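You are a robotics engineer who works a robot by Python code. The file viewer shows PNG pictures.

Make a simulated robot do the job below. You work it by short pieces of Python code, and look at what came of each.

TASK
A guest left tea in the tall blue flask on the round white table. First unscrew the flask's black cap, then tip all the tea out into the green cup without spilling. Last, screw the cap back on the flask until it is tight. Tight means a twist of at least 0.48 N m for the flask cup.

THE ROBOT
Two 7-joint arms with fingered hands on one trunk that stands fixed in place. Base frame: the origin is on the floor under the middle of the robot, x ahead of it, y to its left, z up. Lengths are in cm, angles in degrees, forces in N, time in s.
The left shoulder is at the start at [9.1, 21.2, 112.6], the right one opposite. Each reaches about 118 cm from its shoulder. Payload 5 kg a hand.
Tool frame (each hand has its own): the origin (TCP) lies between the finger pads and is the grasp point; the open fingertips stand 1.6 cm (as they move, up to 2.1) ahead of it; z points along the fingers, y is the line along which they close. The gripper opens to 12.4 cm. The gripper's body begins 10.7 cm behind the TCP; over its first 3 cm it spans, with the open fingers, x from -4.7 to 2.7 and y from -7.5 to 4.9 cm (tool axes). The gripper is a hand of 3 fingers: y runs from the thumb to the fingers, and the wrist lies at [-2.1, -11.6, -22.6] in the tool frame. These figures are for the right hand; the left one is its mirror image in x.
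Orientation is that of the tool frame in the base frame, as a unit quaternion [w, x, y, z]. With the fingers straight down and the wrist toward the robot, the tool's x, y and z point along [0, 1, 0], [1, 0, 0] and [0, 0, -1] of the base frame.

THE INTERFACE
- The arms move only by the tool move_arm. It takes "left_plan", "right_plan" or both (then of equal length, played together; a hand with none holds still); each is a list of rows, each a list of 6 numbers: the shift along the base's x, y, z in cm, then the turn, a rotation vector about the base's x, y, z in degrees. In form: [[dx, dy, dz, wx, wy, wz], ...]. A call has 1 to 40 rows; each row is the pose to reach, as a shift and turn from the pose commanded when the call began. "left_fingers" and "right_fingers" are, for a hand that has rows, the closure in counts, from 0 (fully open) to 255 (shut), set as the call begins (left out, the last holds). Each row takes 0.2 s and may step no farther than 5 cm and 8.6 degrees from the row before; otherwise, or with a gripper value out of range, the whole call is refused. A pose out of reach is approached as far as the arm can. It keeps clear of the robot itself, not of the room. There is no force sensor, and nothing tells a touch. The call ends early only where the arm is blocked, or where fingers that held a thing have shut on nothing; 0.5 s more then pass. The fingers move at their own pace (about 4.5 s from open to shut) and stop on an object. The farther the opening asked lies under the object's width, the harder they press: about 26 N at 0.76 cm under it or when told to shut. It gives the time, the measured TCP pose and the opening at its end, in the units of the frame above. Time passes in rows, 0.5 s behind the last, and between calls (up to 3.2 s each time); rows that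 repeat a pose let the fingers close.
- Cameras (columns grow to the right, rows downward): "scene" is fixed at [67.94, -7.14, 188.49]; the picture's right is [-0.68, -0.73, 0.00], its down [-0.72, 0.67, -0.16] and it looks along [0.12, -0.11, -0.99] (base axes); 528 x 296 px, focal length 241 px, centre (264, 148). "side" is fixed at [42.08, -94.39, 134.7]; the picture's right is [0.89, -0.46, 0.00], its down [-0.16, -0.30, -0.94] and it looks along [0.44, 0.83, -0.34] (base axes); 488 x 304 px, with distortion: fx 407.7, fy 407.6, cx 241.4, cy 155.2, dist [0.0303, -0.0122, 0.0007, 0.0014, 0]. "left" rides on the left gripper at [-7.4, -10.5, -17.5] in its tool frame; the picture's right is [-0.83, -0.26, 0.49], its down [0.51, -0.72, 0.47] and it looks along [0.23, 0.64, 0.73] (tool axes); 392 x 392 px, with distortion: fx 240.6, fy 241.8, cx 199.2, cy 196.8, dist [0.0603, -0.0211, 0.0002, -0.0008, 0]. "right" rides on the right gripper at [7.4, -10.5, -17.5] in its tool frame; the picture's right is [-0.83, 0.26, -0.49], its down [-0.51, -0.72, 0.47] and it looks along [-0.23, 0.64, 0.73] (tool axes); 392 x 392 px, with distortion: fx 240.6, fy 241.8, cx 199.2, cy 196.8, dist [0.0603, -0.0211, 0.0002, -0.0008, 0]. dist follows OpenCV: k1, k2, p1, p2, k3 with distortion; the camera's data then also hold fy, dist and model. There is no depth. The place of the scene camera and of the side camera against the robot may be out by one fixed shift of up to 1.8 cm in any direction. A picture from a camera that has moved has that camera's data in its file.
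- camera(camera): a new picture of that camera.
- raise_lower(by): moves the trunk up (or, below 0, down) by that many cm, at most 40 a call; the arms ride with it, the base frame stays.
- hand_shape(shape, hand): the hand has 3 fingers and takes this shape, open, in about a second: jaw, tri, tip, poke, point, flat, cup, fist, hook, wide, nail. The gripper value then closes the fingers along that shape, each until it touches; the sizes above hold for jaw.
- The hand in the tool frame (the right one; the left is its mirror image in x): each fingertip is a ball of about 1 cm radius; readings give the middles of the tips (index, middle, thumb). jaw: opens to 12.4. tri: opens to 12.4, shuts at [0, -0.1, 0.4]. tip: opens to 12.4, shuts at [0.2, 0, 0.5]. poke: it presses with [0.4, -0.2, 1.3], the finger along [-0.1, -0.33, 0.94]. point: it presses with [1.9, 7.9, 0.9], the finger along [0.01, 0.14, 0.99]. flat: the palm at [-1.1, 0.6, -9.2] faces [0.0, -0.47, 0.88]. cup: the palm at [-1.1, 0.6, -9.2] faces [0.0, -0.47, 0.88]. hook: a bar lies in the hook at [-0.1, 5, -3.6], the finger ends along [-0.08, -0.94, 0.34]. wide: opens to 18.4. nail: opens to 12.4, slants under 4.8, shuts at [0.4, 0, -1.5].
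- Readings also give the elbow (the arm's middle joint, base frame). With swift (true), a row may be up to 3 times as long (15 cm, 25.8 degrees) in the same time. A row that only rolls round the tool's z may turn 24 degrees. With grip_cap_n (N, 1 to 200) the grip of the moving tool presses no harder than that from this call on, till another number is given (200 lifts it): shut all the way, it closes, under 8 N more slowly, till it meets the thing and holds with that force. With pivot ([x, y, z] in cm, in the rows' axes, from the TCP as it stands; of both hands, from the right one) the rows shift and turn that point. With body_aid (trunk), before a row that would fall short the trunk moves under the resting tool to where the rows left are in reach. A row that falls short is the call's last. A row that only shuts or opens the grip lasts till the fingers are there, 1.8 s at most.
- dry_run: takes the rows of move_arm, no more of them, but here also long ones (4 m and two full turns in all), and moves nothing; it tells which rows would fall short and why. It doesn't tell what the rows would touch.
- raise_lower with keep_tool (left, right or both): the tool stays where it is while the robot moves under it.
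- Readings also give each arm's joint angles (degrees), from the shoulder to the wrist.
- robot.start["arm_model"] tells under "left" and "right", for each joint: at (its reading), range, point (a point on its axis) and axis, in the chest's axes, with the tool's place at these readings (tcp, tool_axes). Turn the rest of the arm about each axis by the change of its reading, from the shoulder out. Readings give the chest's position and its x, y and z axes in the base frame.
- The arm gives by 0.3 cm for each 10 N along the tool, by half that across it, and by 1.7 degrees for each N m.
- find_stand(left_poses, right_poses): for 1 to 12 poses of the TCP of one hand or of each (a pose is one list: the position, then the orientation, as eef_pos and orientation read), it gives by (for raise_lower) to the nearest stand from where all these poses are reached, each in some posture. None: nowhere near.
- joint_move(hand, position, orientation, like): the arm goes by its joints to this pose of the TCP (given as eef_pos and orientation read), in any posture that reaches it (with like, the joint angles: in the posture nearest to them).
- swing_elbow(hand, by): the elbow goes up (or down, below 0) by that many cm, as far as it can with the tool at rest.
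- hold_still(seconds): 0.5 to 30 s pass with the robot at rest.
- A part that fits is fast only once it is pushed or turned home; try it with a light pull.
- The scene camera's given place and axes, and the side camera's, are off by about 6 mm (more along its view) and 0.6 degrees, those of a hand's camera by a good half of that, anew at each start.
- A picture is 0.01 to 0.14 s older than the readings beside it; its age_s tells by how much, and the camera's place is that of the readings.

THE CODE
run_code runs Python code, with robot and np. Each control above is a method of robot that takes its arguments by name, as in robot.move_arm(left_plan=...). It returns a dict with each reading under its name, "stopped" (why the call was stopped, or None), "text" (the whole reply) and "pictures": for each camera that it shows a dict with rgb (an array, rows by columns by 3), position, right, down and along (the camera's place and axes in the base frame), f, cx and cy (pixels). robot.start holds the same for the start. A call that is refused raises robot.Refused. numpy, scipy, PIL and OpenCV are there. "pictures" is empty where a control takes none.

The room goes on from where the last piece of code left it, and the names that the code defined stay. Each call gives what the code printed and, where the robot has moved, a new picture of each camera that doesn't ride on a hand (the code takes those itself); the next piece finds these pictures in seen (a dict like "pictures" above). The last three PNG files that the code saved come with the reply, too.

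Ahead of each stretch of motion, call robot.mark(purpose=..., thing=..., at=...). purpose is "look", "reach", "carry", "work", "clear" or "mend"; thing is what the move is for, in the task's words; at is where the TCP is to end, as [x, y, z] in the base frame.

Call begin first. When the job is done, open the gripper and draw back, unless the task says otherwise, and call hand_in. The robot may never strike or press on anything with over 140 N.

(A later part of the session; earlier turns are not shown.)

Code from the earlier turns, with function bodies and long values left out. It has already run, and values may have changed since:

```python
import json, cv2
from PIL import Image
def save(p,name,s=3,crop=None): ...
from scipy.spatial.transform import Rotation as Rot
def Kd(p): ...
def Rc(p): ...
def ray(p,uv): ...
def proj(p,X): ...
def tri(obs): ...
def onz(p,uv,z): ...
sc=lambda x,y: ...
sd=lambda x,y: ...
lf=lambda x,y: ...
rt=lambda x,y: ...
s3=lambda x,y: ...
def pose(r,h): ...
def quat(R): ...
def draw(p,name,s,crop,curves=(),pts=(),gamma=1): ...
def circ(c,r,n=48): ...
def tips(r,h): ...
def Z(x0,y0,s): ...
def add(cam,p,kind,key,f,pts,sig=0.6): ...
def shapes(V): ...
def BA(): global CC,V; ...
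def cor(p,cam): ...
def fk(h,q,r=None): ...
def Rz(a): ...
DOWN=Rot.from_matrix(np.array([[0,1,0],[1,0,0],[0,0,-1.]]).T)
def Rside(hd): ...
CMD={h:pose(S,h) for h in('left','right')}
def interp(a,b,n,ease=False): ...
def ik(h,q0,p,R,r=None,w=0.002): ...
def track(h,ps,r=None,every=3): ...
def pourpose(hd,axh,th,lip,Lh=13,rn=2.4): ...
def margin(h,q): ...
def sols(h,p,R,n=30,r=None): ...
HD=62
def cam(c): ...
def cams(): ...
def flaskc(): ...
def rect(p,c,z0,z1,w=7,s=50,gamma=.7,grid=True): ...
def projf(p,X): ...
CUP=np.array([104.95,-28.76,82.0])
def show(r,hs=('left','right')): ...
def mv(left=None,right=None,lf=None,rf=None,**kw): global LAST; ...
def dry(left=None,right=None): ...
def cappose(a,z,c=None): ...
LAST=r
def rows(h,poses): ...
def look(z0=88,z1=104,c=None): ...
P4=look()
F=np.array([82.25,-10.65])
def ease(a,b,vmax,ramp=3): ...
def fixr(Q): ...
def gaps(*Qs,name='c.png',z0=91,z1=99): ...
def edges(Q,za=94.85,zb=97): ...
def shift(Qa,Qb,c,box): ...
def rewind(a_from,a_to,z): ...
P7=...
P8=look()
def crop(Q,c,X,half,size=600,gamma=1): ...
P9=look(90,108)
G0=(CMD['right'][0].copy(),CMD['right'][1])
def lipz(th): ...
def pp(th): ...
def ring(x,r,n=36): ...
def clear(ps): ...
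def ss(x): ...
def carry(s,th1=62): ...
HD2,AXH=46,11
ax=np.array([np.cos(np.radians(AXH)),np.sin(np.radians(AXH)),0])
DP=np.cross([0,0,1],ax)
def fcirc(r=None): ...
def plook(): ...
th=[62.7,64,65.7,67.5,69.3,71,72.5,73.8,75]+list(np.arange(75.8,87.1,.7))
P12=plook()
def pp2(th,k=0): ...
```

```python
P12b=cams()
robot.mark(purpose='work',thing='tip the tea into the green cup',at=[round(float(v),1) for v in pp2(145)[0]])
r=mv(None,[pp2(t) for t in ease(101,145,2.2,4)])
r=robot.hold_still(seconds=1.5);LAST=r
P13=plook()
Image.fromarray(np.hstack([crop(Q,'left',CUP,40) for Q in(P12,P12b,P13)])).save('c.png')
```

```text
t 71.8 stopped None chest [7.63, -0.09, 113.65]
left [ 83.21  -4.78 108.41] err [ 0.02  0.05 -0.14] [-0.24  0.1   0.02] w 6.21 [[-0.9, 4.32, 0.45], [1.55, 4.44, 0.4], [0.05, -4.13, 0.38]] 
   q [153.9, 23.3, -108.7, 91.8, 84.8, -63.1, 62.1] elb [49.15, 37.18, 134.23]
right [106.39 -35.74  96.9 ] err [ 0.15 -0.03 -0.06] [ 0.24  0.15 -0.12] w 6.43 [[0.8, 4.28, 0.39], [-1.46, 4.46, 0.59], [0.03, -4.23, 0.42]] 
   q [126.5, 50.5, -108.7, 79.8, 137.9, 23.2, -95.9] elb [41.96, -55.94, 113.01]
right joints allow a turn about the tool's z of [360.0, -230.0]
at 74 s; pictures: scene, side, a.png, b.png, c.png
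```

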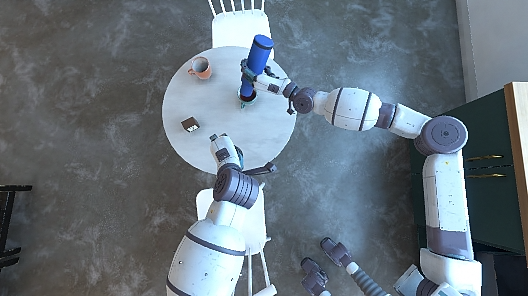

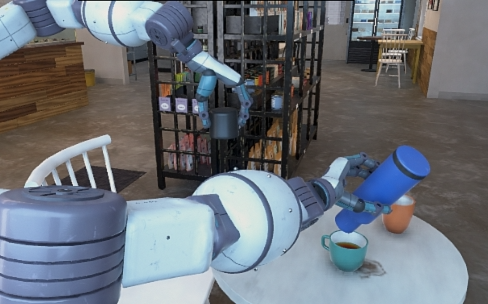

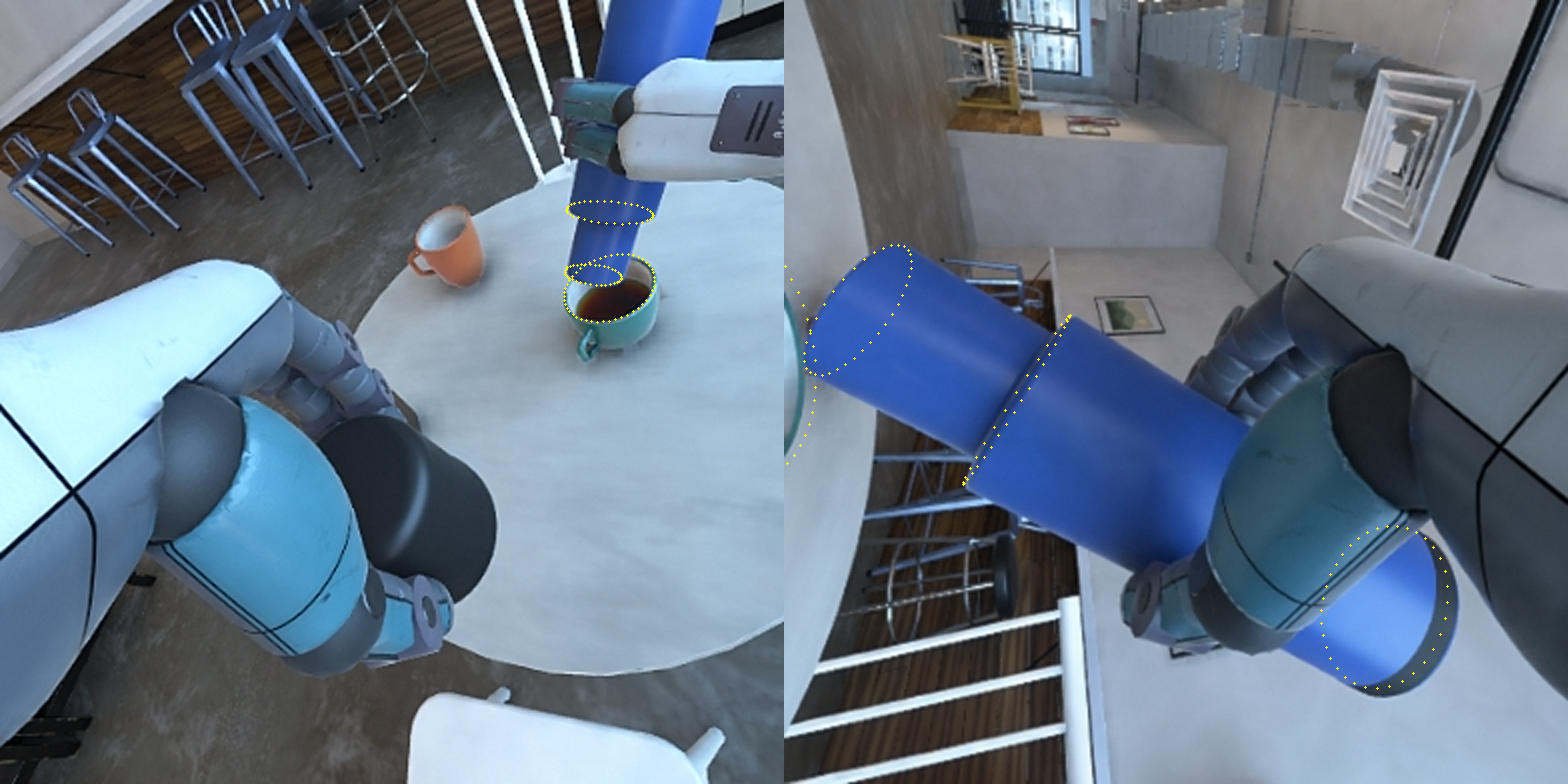

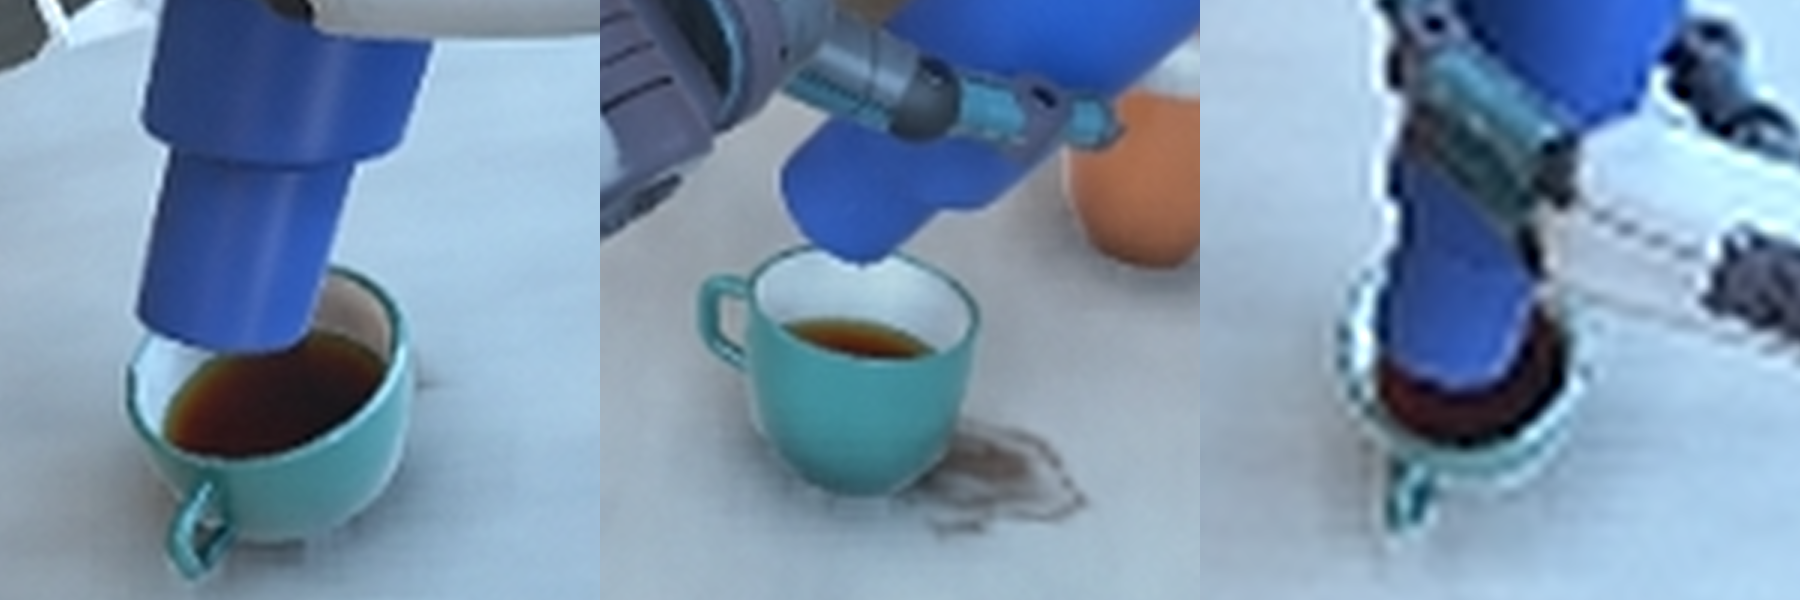

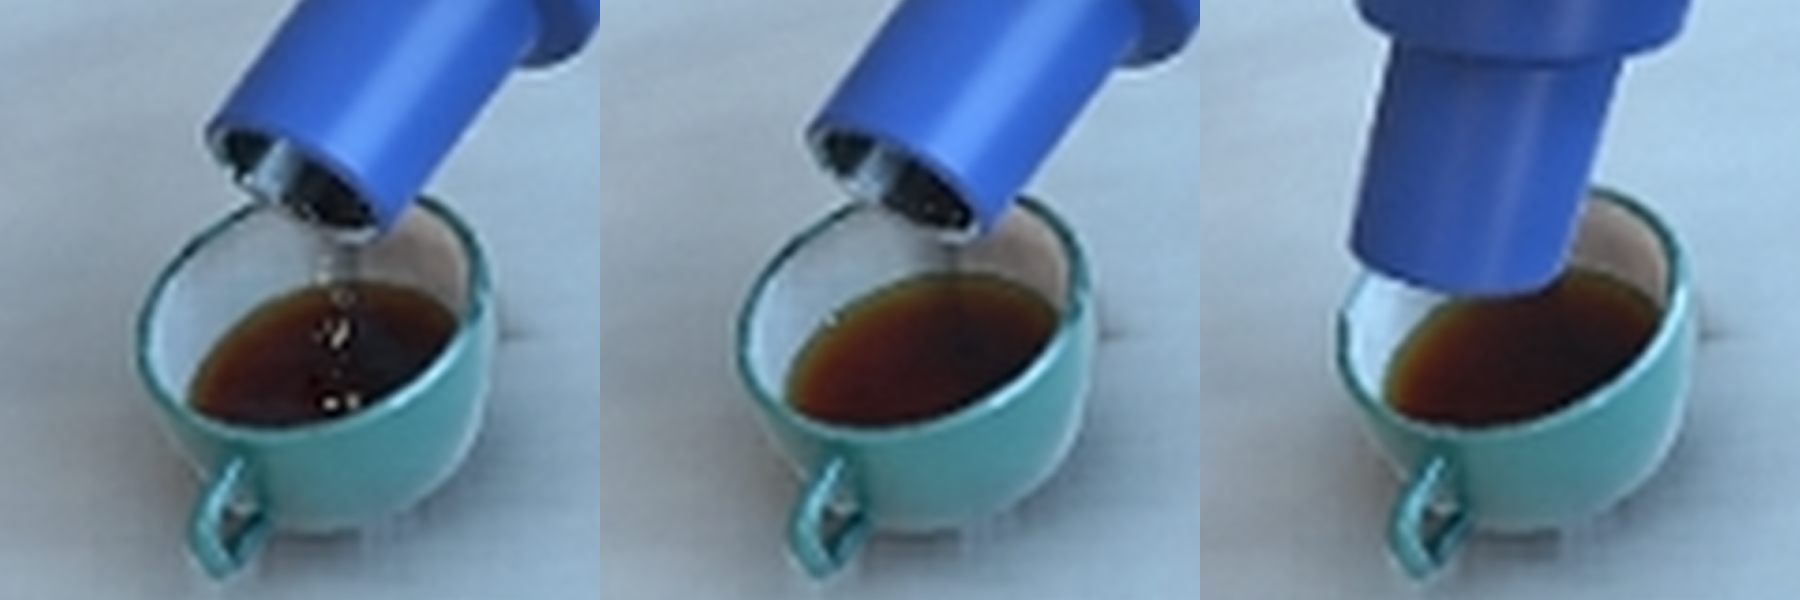

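```python
from scipy.interpolate import CubicSpline, PchipInterpolator
print(edges(P9),edges(P13))
kt=[0,4,8,11,15,20,25,29,33,36]
kth=[145,127,101,81,55,24,4,0,0,0]
kp=[pp2(145)[0],pp2(127)[0]+[0,0,.8],pp2(101)[0]+[0,0,3.6],pp2(81)[0]+[-.8,0,7.3],[102.5,-43.3,91.8],[94,-37,91.8],[86.3,-24.5,91.3],[83,-14.5,89.3],np.r_[G0[0][:2]+[.03,-.15],86.9],G0[0]+[0,0,.05]]
sp=PchipInterpolator([-2]+kt+[38],np.array([kp[0]]+kp+[kp[-1]],float));st=PchipInterpolator([-2]+kt+[38],[145]+kth+[0])
pb=[(sp(i),Rot.from_rotvec(-ax*np.radians(st(i)))*Rside(HD2+(HD-HD2)*ss((i-12)/19))) for i in range(1,37)]
print(clear(pb).T)
robot.mark(purpose='carry',thing='tall blue flask',at=[82.2,-10.6,86])
if clear(pb)[:,1].min()>2 and dry(None,pb): r=mv(None,pb)
P14=look(90,108);print(edges(P14))
Image.fromarray(np.vstack([np.hstack([rect(fixr(Q),F,92,102,w=5,s=60) for Q in(P9,P14)]),np.hstack([draw(Q['left'],None,6,(240,210,340,310)) for Q in(P9,P14)])])).save('c.png')
print(shift(P9,P14,'left',(255,225,312,280)),shift(P9,P14,'left',(195,95,250,150)),shift(P9,P14,'side',(218,154,244,185)))
```

```text
{'shL': 94.19, 'shR': 94.19, 'capfront': 95.6, 'capR': 96.7, 'bl': -3.92, 'br': 3.89} {'shL': 94.21, 'shR': 94.13, 'capfront': 94.9, 'capR': 94.76, 'bl': -4.08, 'br': 3.79}
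[[ 8.9  9.   9.3  9.7 10.1 10.7 11.4 12.5 13.  12.8 11.4 10.3  9.2  8.3
   7.5  6.7  6.1  5.7  5.4  5.2  5.2  5.1  5.1  5.1  5.1  4.8  4.4  3.9
   3.3  2.7  2.   1.4  0.9  0.5  0.2  0. ]
 [ 3.4  3.5  3.7  4.1  4.4  4.8  5.3  6.   6.4  7.   7.8  8.6  9.4  9.9
  10.2 10.3  9.8  9.   8.1  7.4  6.9  6.8  7.5  8.8 10.5 12.3 14.4 16.1
  17.2 18.  18.7 19.2 19.5 19.5 19.5 19.6]
 [13.8 13.8 13.9 14.  14.1 14.2 13.4 12.8 12.3 11.9 11.8 11.9 12.1 12.3
  12.4 12.1 11.9 11.6 11.3 10.9 10.5 10.   9.4  8.8  8.4  7.8  7.1  6.4
   5.8  5.1  4.5  3.8  3.4  3.   2.6  2.5]
 [12.7 12.5 12.3 12.2 12.  11.8 11.6 11.5 11.3 11.2 11.  10.7 10.4 10.2
  10.2 10.3 10.4 10.8 11.4 11.5 10.9 10.4 10.3 10.8 11.6 11.9 12.6 13.5
  14.3 14.9 15.5 15.9 16.  15.9 15.9 15.9]]
['every row is in reach']
t 81.6 stopped None chest [7.53, 0.09, 113.82]
left [ 83.2   -4.78 108.41] err [ 0.01  0.05 -0.14] [-0.24  0.1   0.02] w 6.21 [[-0.9, 4.32, 0.45], [1.55, 4.44, 0.4], [0.05, -4.13, 0.38]] 
   q [153.8, 23.3, -108.6, 91.8, 84.7, -63.2, 62.1] elb [49.15, 37.18, 134.23]
right [ 82.12 -10.67  86.07] err [-0.05 -0.05  0.02] [-0.03 -0.11 -0.13] w 6.32 [[0.8, 4.28, 0.39], [-1.61, 4.49, 0.53], [0.03, -4.23, 0.42]] 
   q [84.7, 54.3, -76.5, 108.4, 133.8, 30.9, 21.5] elb [33.65, -57.98, 94.08]
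right joints allow a turn about the tool's z of [20.0, -280.0]
{'shL': 94.17, 'shR': 94.12, 'capfront': 96.9, 'capR': 96.04, 'bl': -3.95, 'br': 3.91}
[1.98 0.43] [-0.1  -0.15] [-0.4  -0.02]
at 82 s; pictures: scene, side, a.png, b.png, c.png
```

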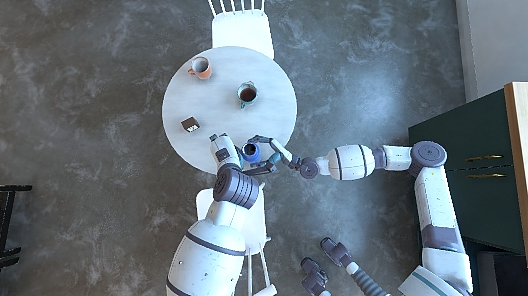

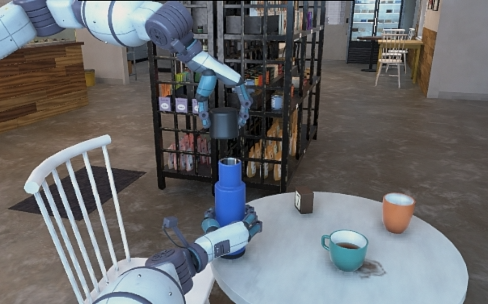

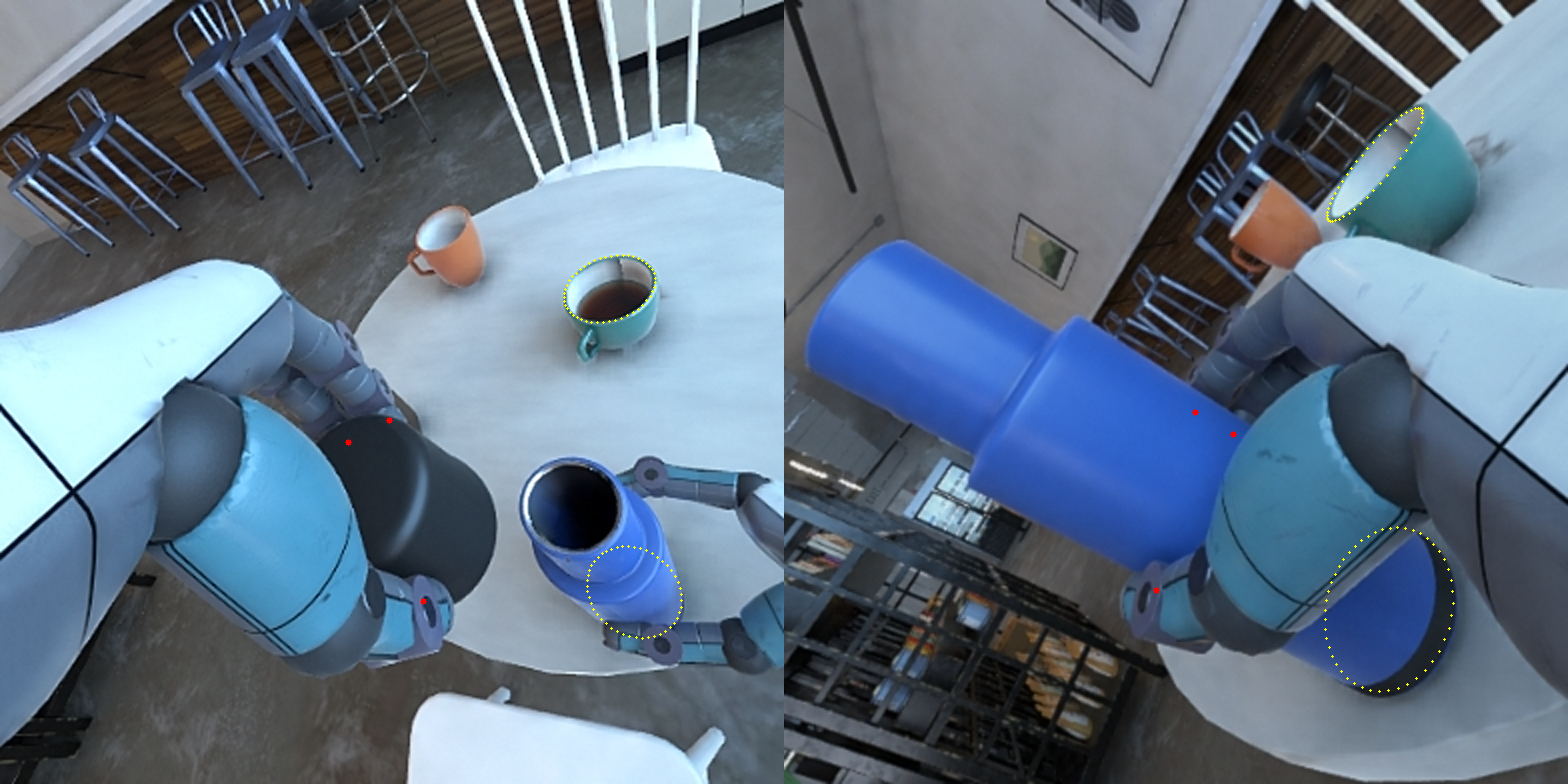

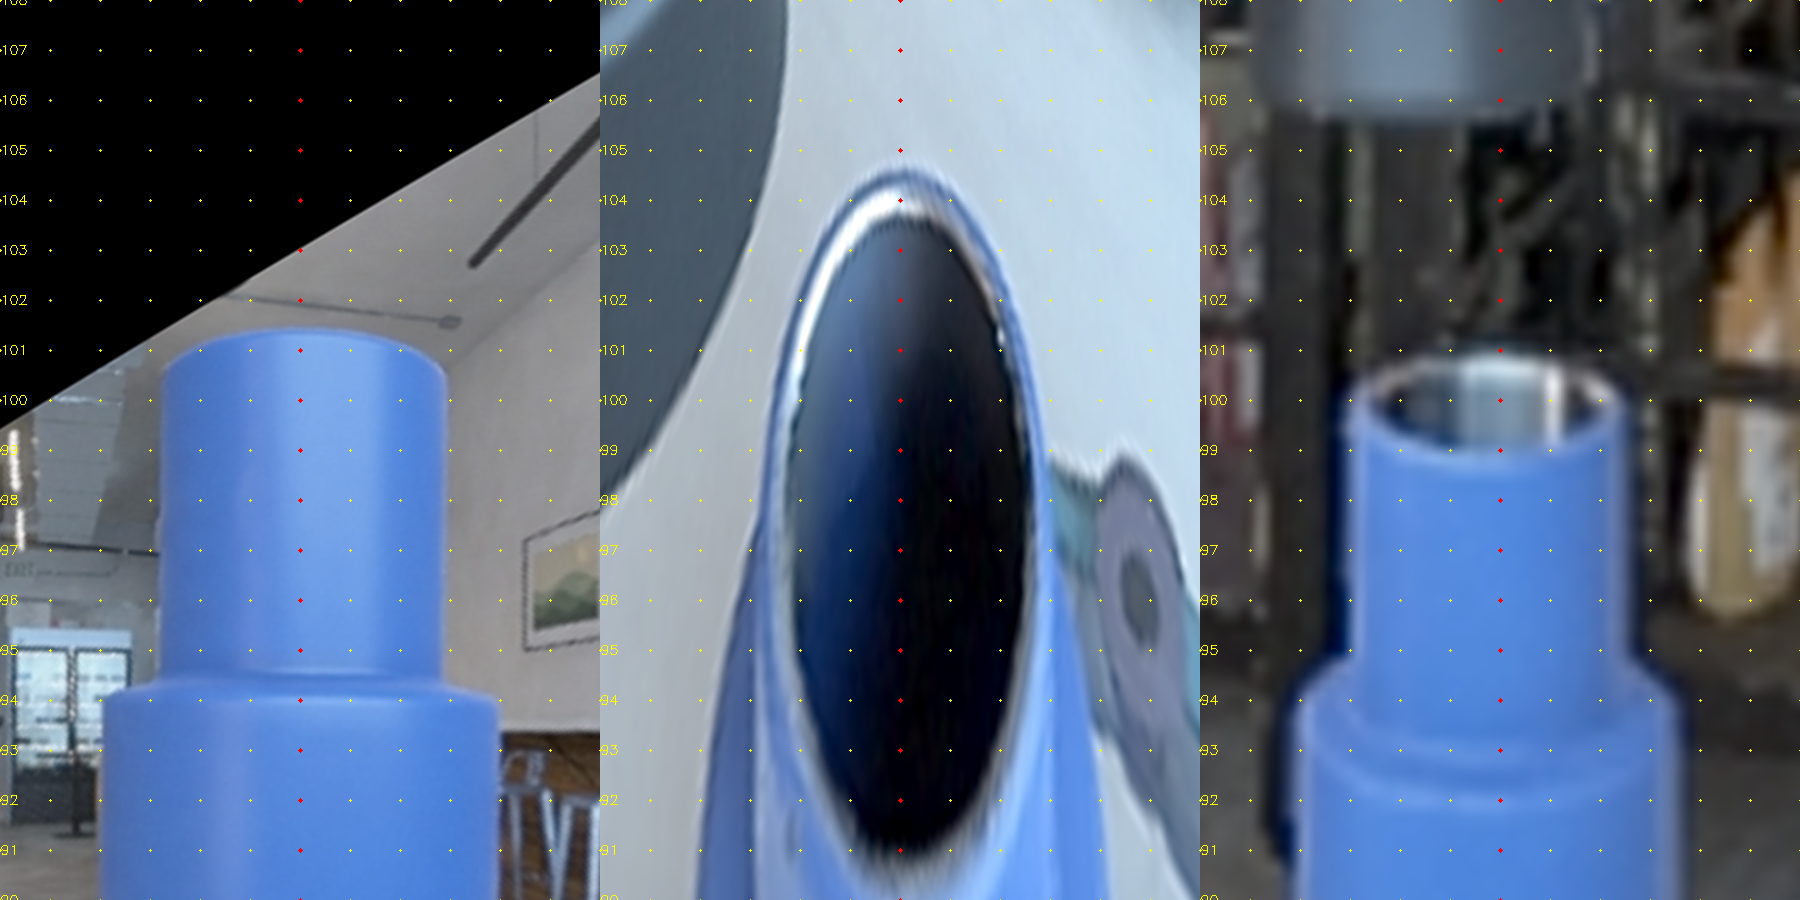

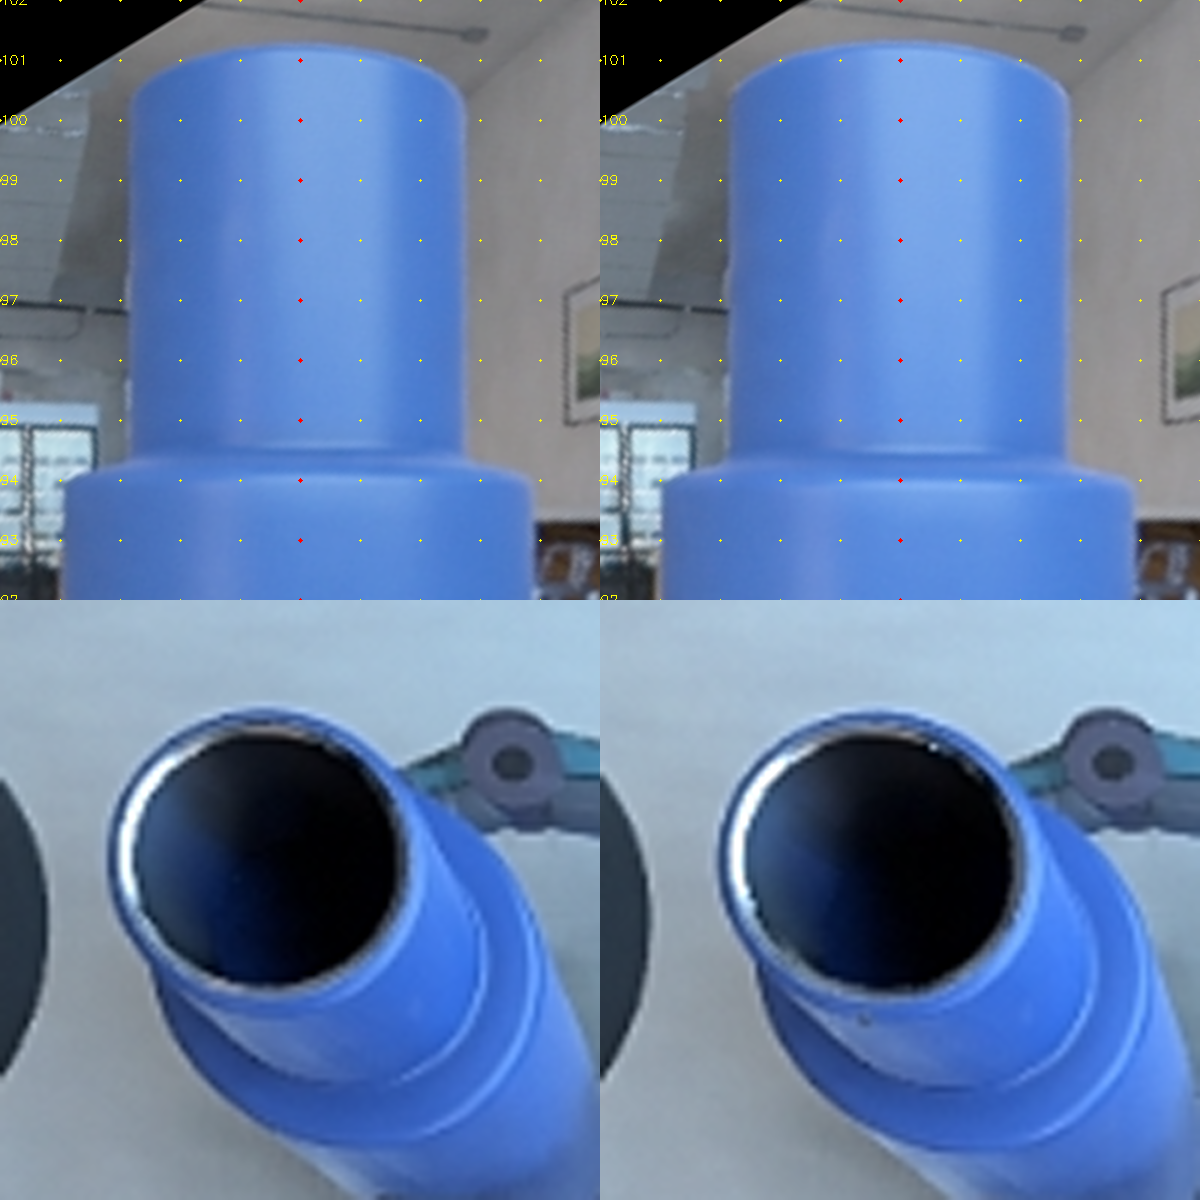

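```python
pL=cor(P9['left'],'left');dM=(onz(pL,(283+2.08,252+.58),100.2)-onz(pL,(283,252),100.2))[:2];print(dM,onz(pL,(283,252),100.2))
F0=F.copy();F2=F0+dM
A2=70
a=CMD['left'];b=cappose(A2,104.4,F2);pl=[]
for s in ease(0,1,.09,4):
    u=1-(1-s)**1.6
    pl.append((np.r_[a[0][:2]*(1-u)+b[0][:2]*u,a[0][2]+(b[0][2]-a[0][2])*s**1.7],Rz(-10+(A2+10)*s)*DOWN))
robot.mark(purpose='carry',thing="flask's black cap",at=[82.2,-10.8,98.7])
if dry(pl): r=mv(pl)
P15=look(94,110,F2)
```

```text
[-0.17 -0.13] [ 81.86 -10.46 100.2 ]
['every row is in reach']
t 85.3 stopped None chest [7.52, 0.08, 113.82]
left [ 82.31 -10.71 104.31] err [ 0.06  0.16 -0.09] [ 0.23 -0.04 -0.04] w 6.2 [[-0.9, 4.32, 0.45], [1.55, 4.44, 0.4], [0.05, -4.13, 0.38]] 
   q [148.7, -1.7, -110.5, 67.3, 93.2, -106.7, 130.1] elb [53.22, 16.42, 131.41]
right [ 82.1  -10.66  86.09] err [-0.07 -0.04  0.04] [-0.03 -0.11 -0.13] w 6.33 [[0.8, 4.28, 0.39], [-1.51, 4.41, 0.49], [-0.1, -4.28, 0.45]] 
   q [84.8, 54.3, -76.5, 108.5, 133.9, 30.9, 21.4] elb [33.65, -57.98, 94.08]
left joints allow a turn about the tool's z of [230.0, -50.0]
at 85 s; pictures: scene, side, a.png, b.png
```

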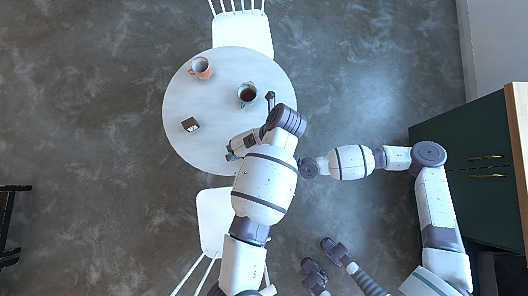

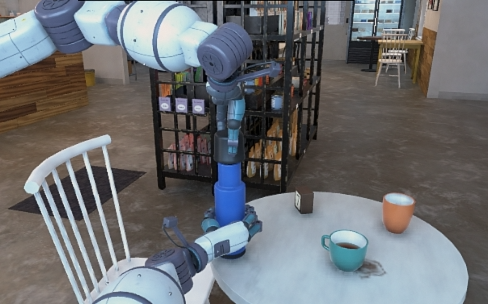

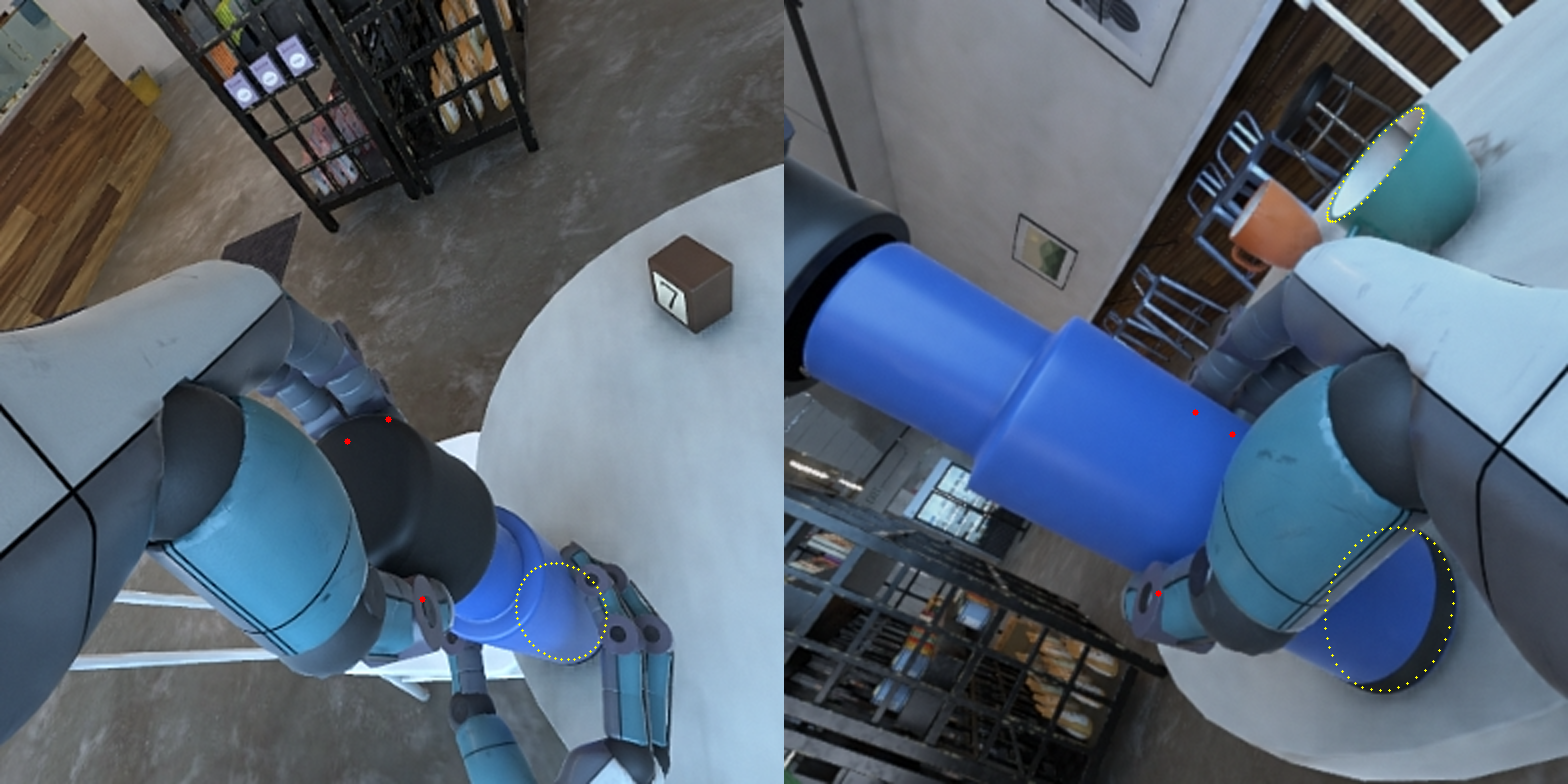

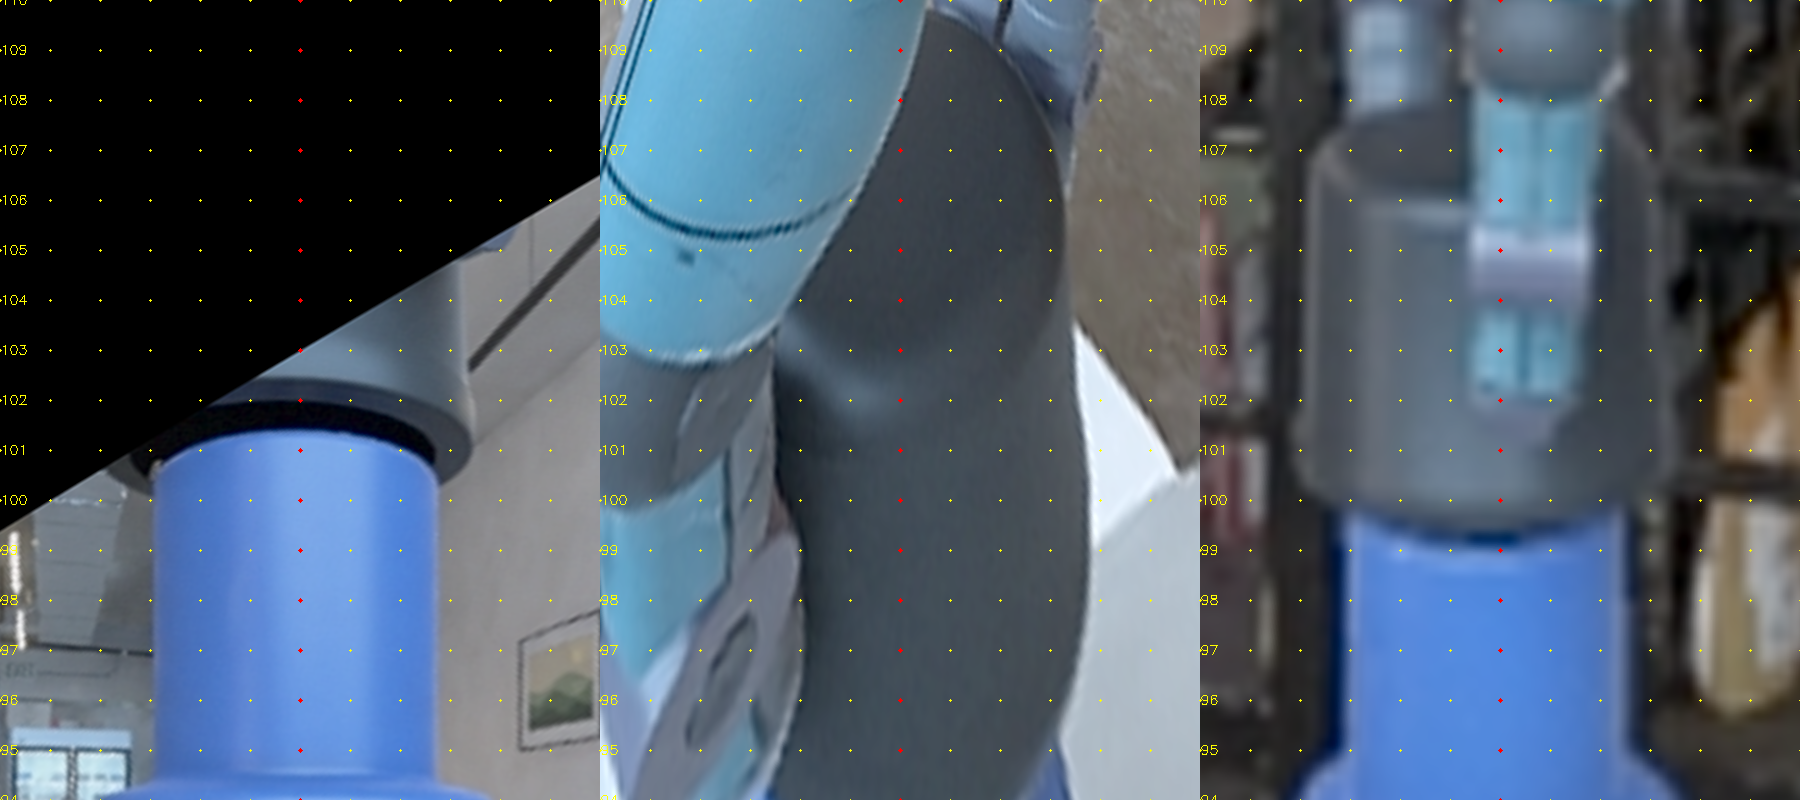

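```python
def top(p,c,z,rs=(),w=5,s=60,gamma=.6):
    xs=np.arange(-w,w,1/s);Xg,Yg=np.meshgrid(xs,-xs)
    m=projf(p,np.stack([c[0]+Xg,c[1]+Yg,np.full_like(Xg,z)],-1).reshape(-1,3)).reshape(len(xs),len(xs),2).astype(np.float32)
    o=cv2.remap((255*(p['rgb']/255.)**gamma).astype(np.uint8),m[...,0],m[...,1],cv2.INTER_CUBIC)
    for rr in rs:
        for t in np.linspace(0,2*np.pi,72): cv2.circle(o,(int((w+rr*np.cos(t))*s),int((w-rr*np.sin(t))*s)),1,(255,255,0),-1)
    return o
p15=cor(P15['left'],'left');p8=cor(P8['left'],'left')
Image.fromarray(np.vstack([np.hstack([top(p15,F2,100.8,[3.75]),top(p15,F2,94.1,[3.78]),top(p15,F2,94.6,[2.72])]),np.hstack([top(p8,F0,95.43,[3.75]),top(p8,F0,94.1,[3.78]),top(cor(P14['left'],'left'),F2,100.2,[2.72])])])).save('a.png')
Image.fromarray(np.hstack([rect(fixr(P15),F2,97,104,w=5,s=90,gamma=.5),rect(cor(P15['side'],'side'),F2,97,104,w=5,s=90,gamma=.5)])).save('b.png')
# cap edge in the side camera, against the picture with the cap on the neck
import matplotlib;matplotlib.use('Agg');import matplotlib.pyplot as plt
def prof(Q,c,a,b): return rect(cor(Q[c],c),F0,a,b,w=5.5,s=50,gamma=1,grid=False).astype(float).mean(0)
fig,axs=plt.subplots(2,1,figsize=(14,9));us=np.arange(-5.5,5.5,1/50)
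for Q,a,b,l in((P4,94.7,96.2,'on'),(P8,95.45,96.95,'free'),(P15,100.8,102.3,'now')): axs[0].plot(us,prof(Q,'side',a,b).mean(1),label=l)
for Q,l in((P9,'before'),(P15,'now')): pr=prof(Q,'side',97,98.7);axs[1].plot(us,pr[:,2]-pr[:,0],label=l)
for a_ in axs: a_.legend();a_.grid();a_.set_xticks(np.arange(-5,5.1,.5))
plt.savefig('c.png')
```

```text
Traceback (most recent call last):
  File "code31", line 13, in <module>
    import matplotlib;matplotlib.use('Agg');import matplotlib.pyplot as plt
    ^^^^^^^^^^^^^^^^^
ModuleNotFoundError: No module named 'matplotlib'
at 85 s; pictures: a.png, b.png
```

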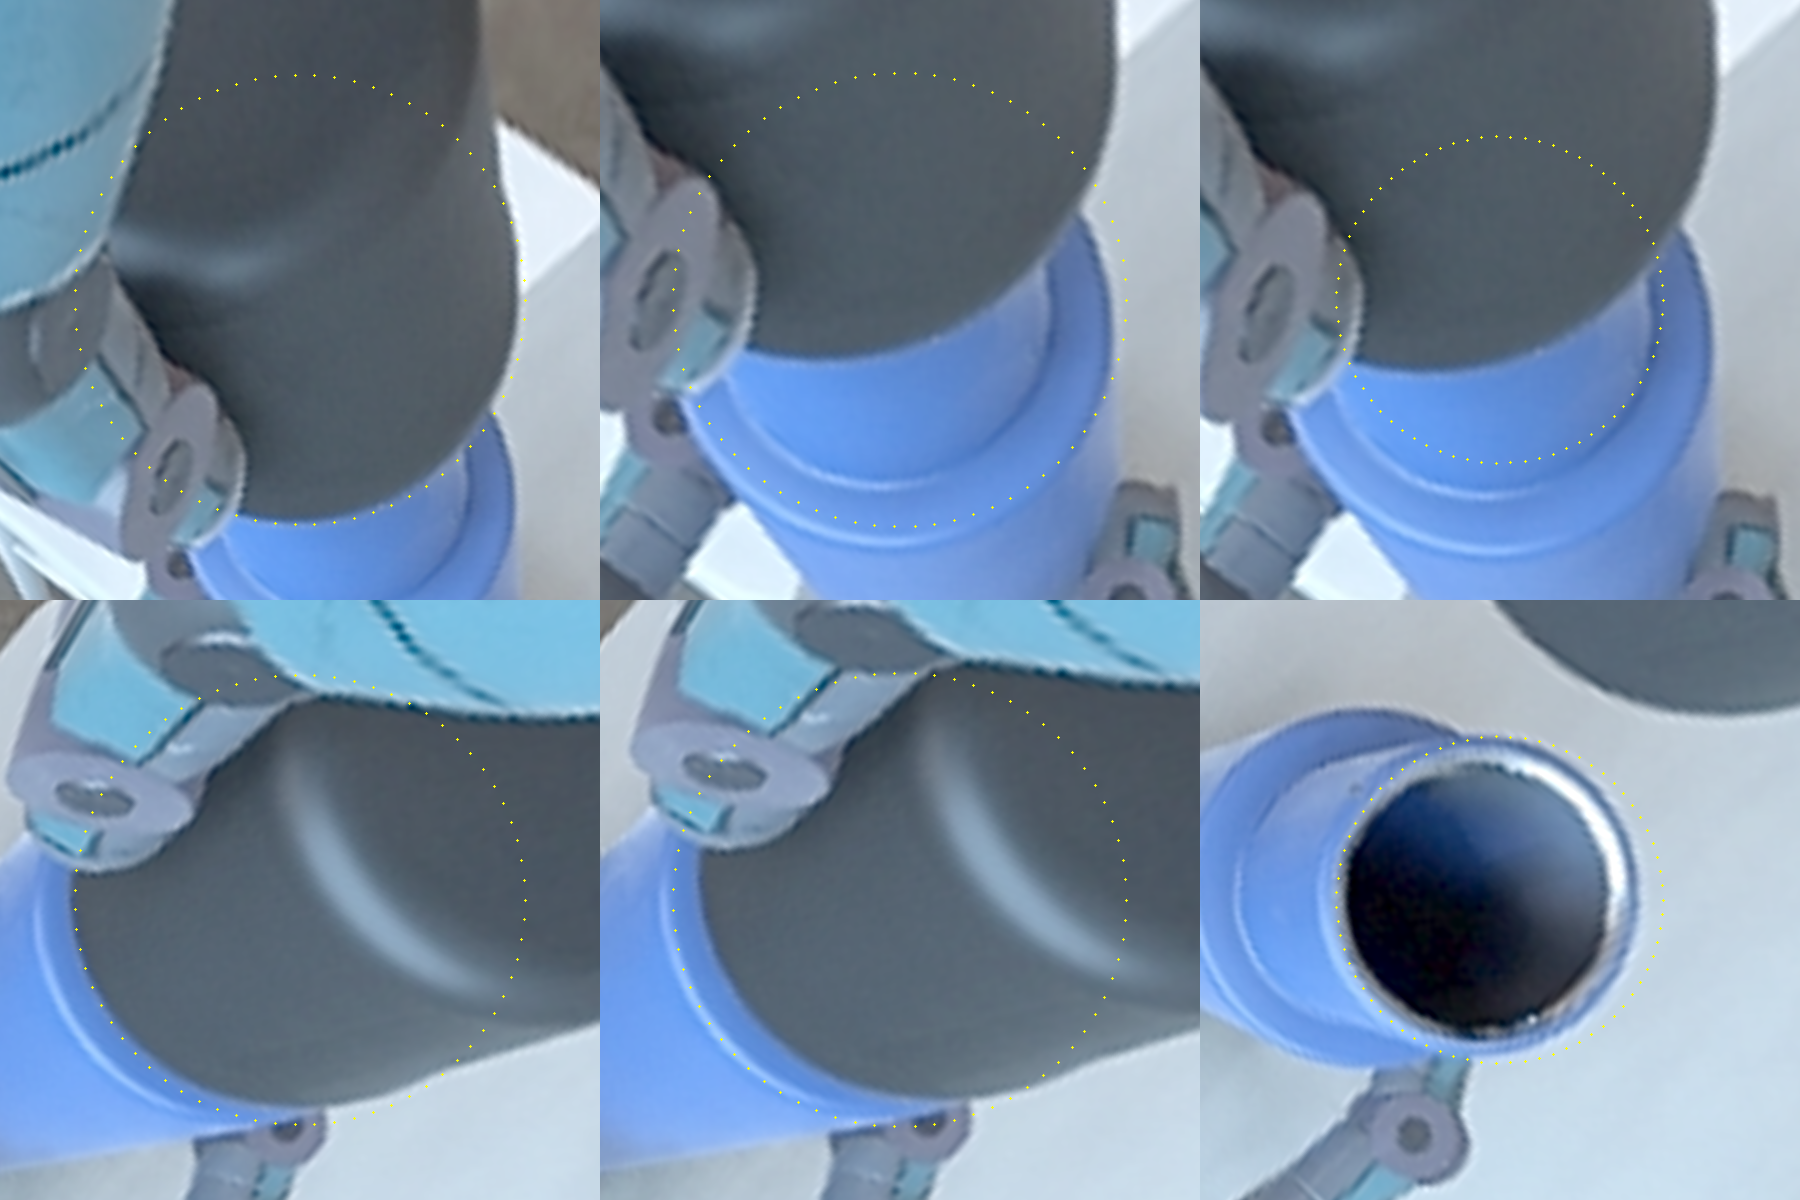

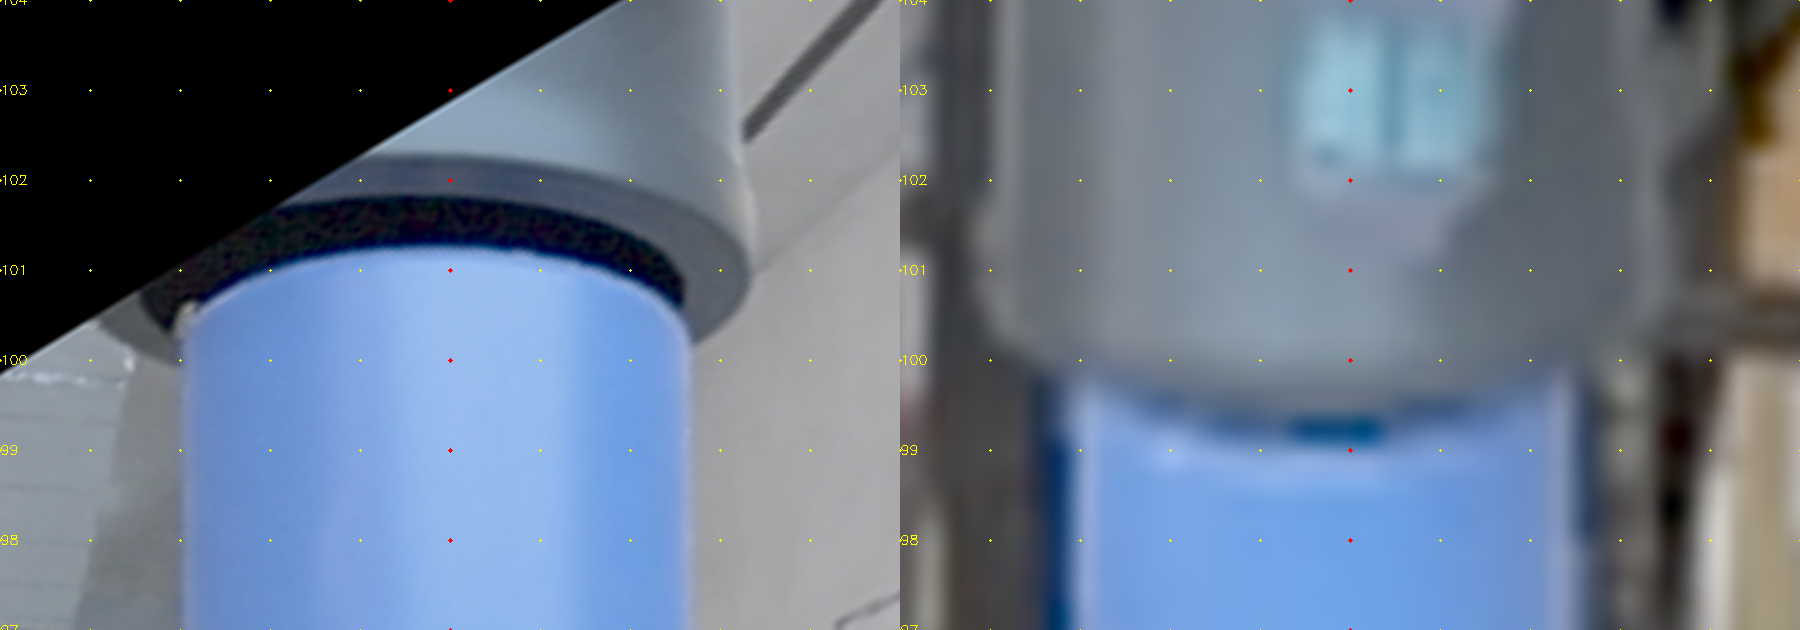

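```python
F3=F2+[-.05,-.33]
pl=[cappose(A2,104.35,(F2+F3)/2),cappose(A2,104.2,F3)]+[cappose(A2,z,F3) for z in(104,103.7,103.3,102.8,102.2,101.5,100.8,100.1,99.5,99.1,98.8,98.6,98.5)]
r=mv(pl)
P16=look(88,104,F2);gaps(P4,P7,P16);print(edges(P16))
```

```text
t 88.5 stopped None chest [7.53, 0.09, 113.78]
left [ 82.32 -11.05  98.56] err [0.12 0.15 0.06] [ 0.11 -0.02 -0.15] w 6.21 [[-0.9, 4.32, 0.45], [1.55, 4.44, 0.4], [0.05, -4.13, 0.38]] 
   q [144.4, -1.5, -110.5, 69.0, 90.2, -105.0, 133.1] elb [54.32, 16.53, 128.02]
right [ 82.11 -10.64  86.02] err [-0.06 -0.02 -0.03] [ 0.04 -0.07 -0.06] w 6.33 [[0.8, 4.28, 0.39], [-1.51, 4.41, 0.49], [0.09, -4.3, 0.42]] 
   q [84.8, 54.3, -76.5, 108.5, 134.0, 30.9, 21.4] elb [33.11, -57.91, 93.5]
left joints allow a turn about the tool's z of [230.0, -60.0]
{'shL': 94.19, 'shR': 94.15, 'capfront': 95.49, 'capR': 94.98, 'bl': -3.98, 'br': 3.89}
at 89 s; pictures: scene, side, a.png, b.png, c.png
```

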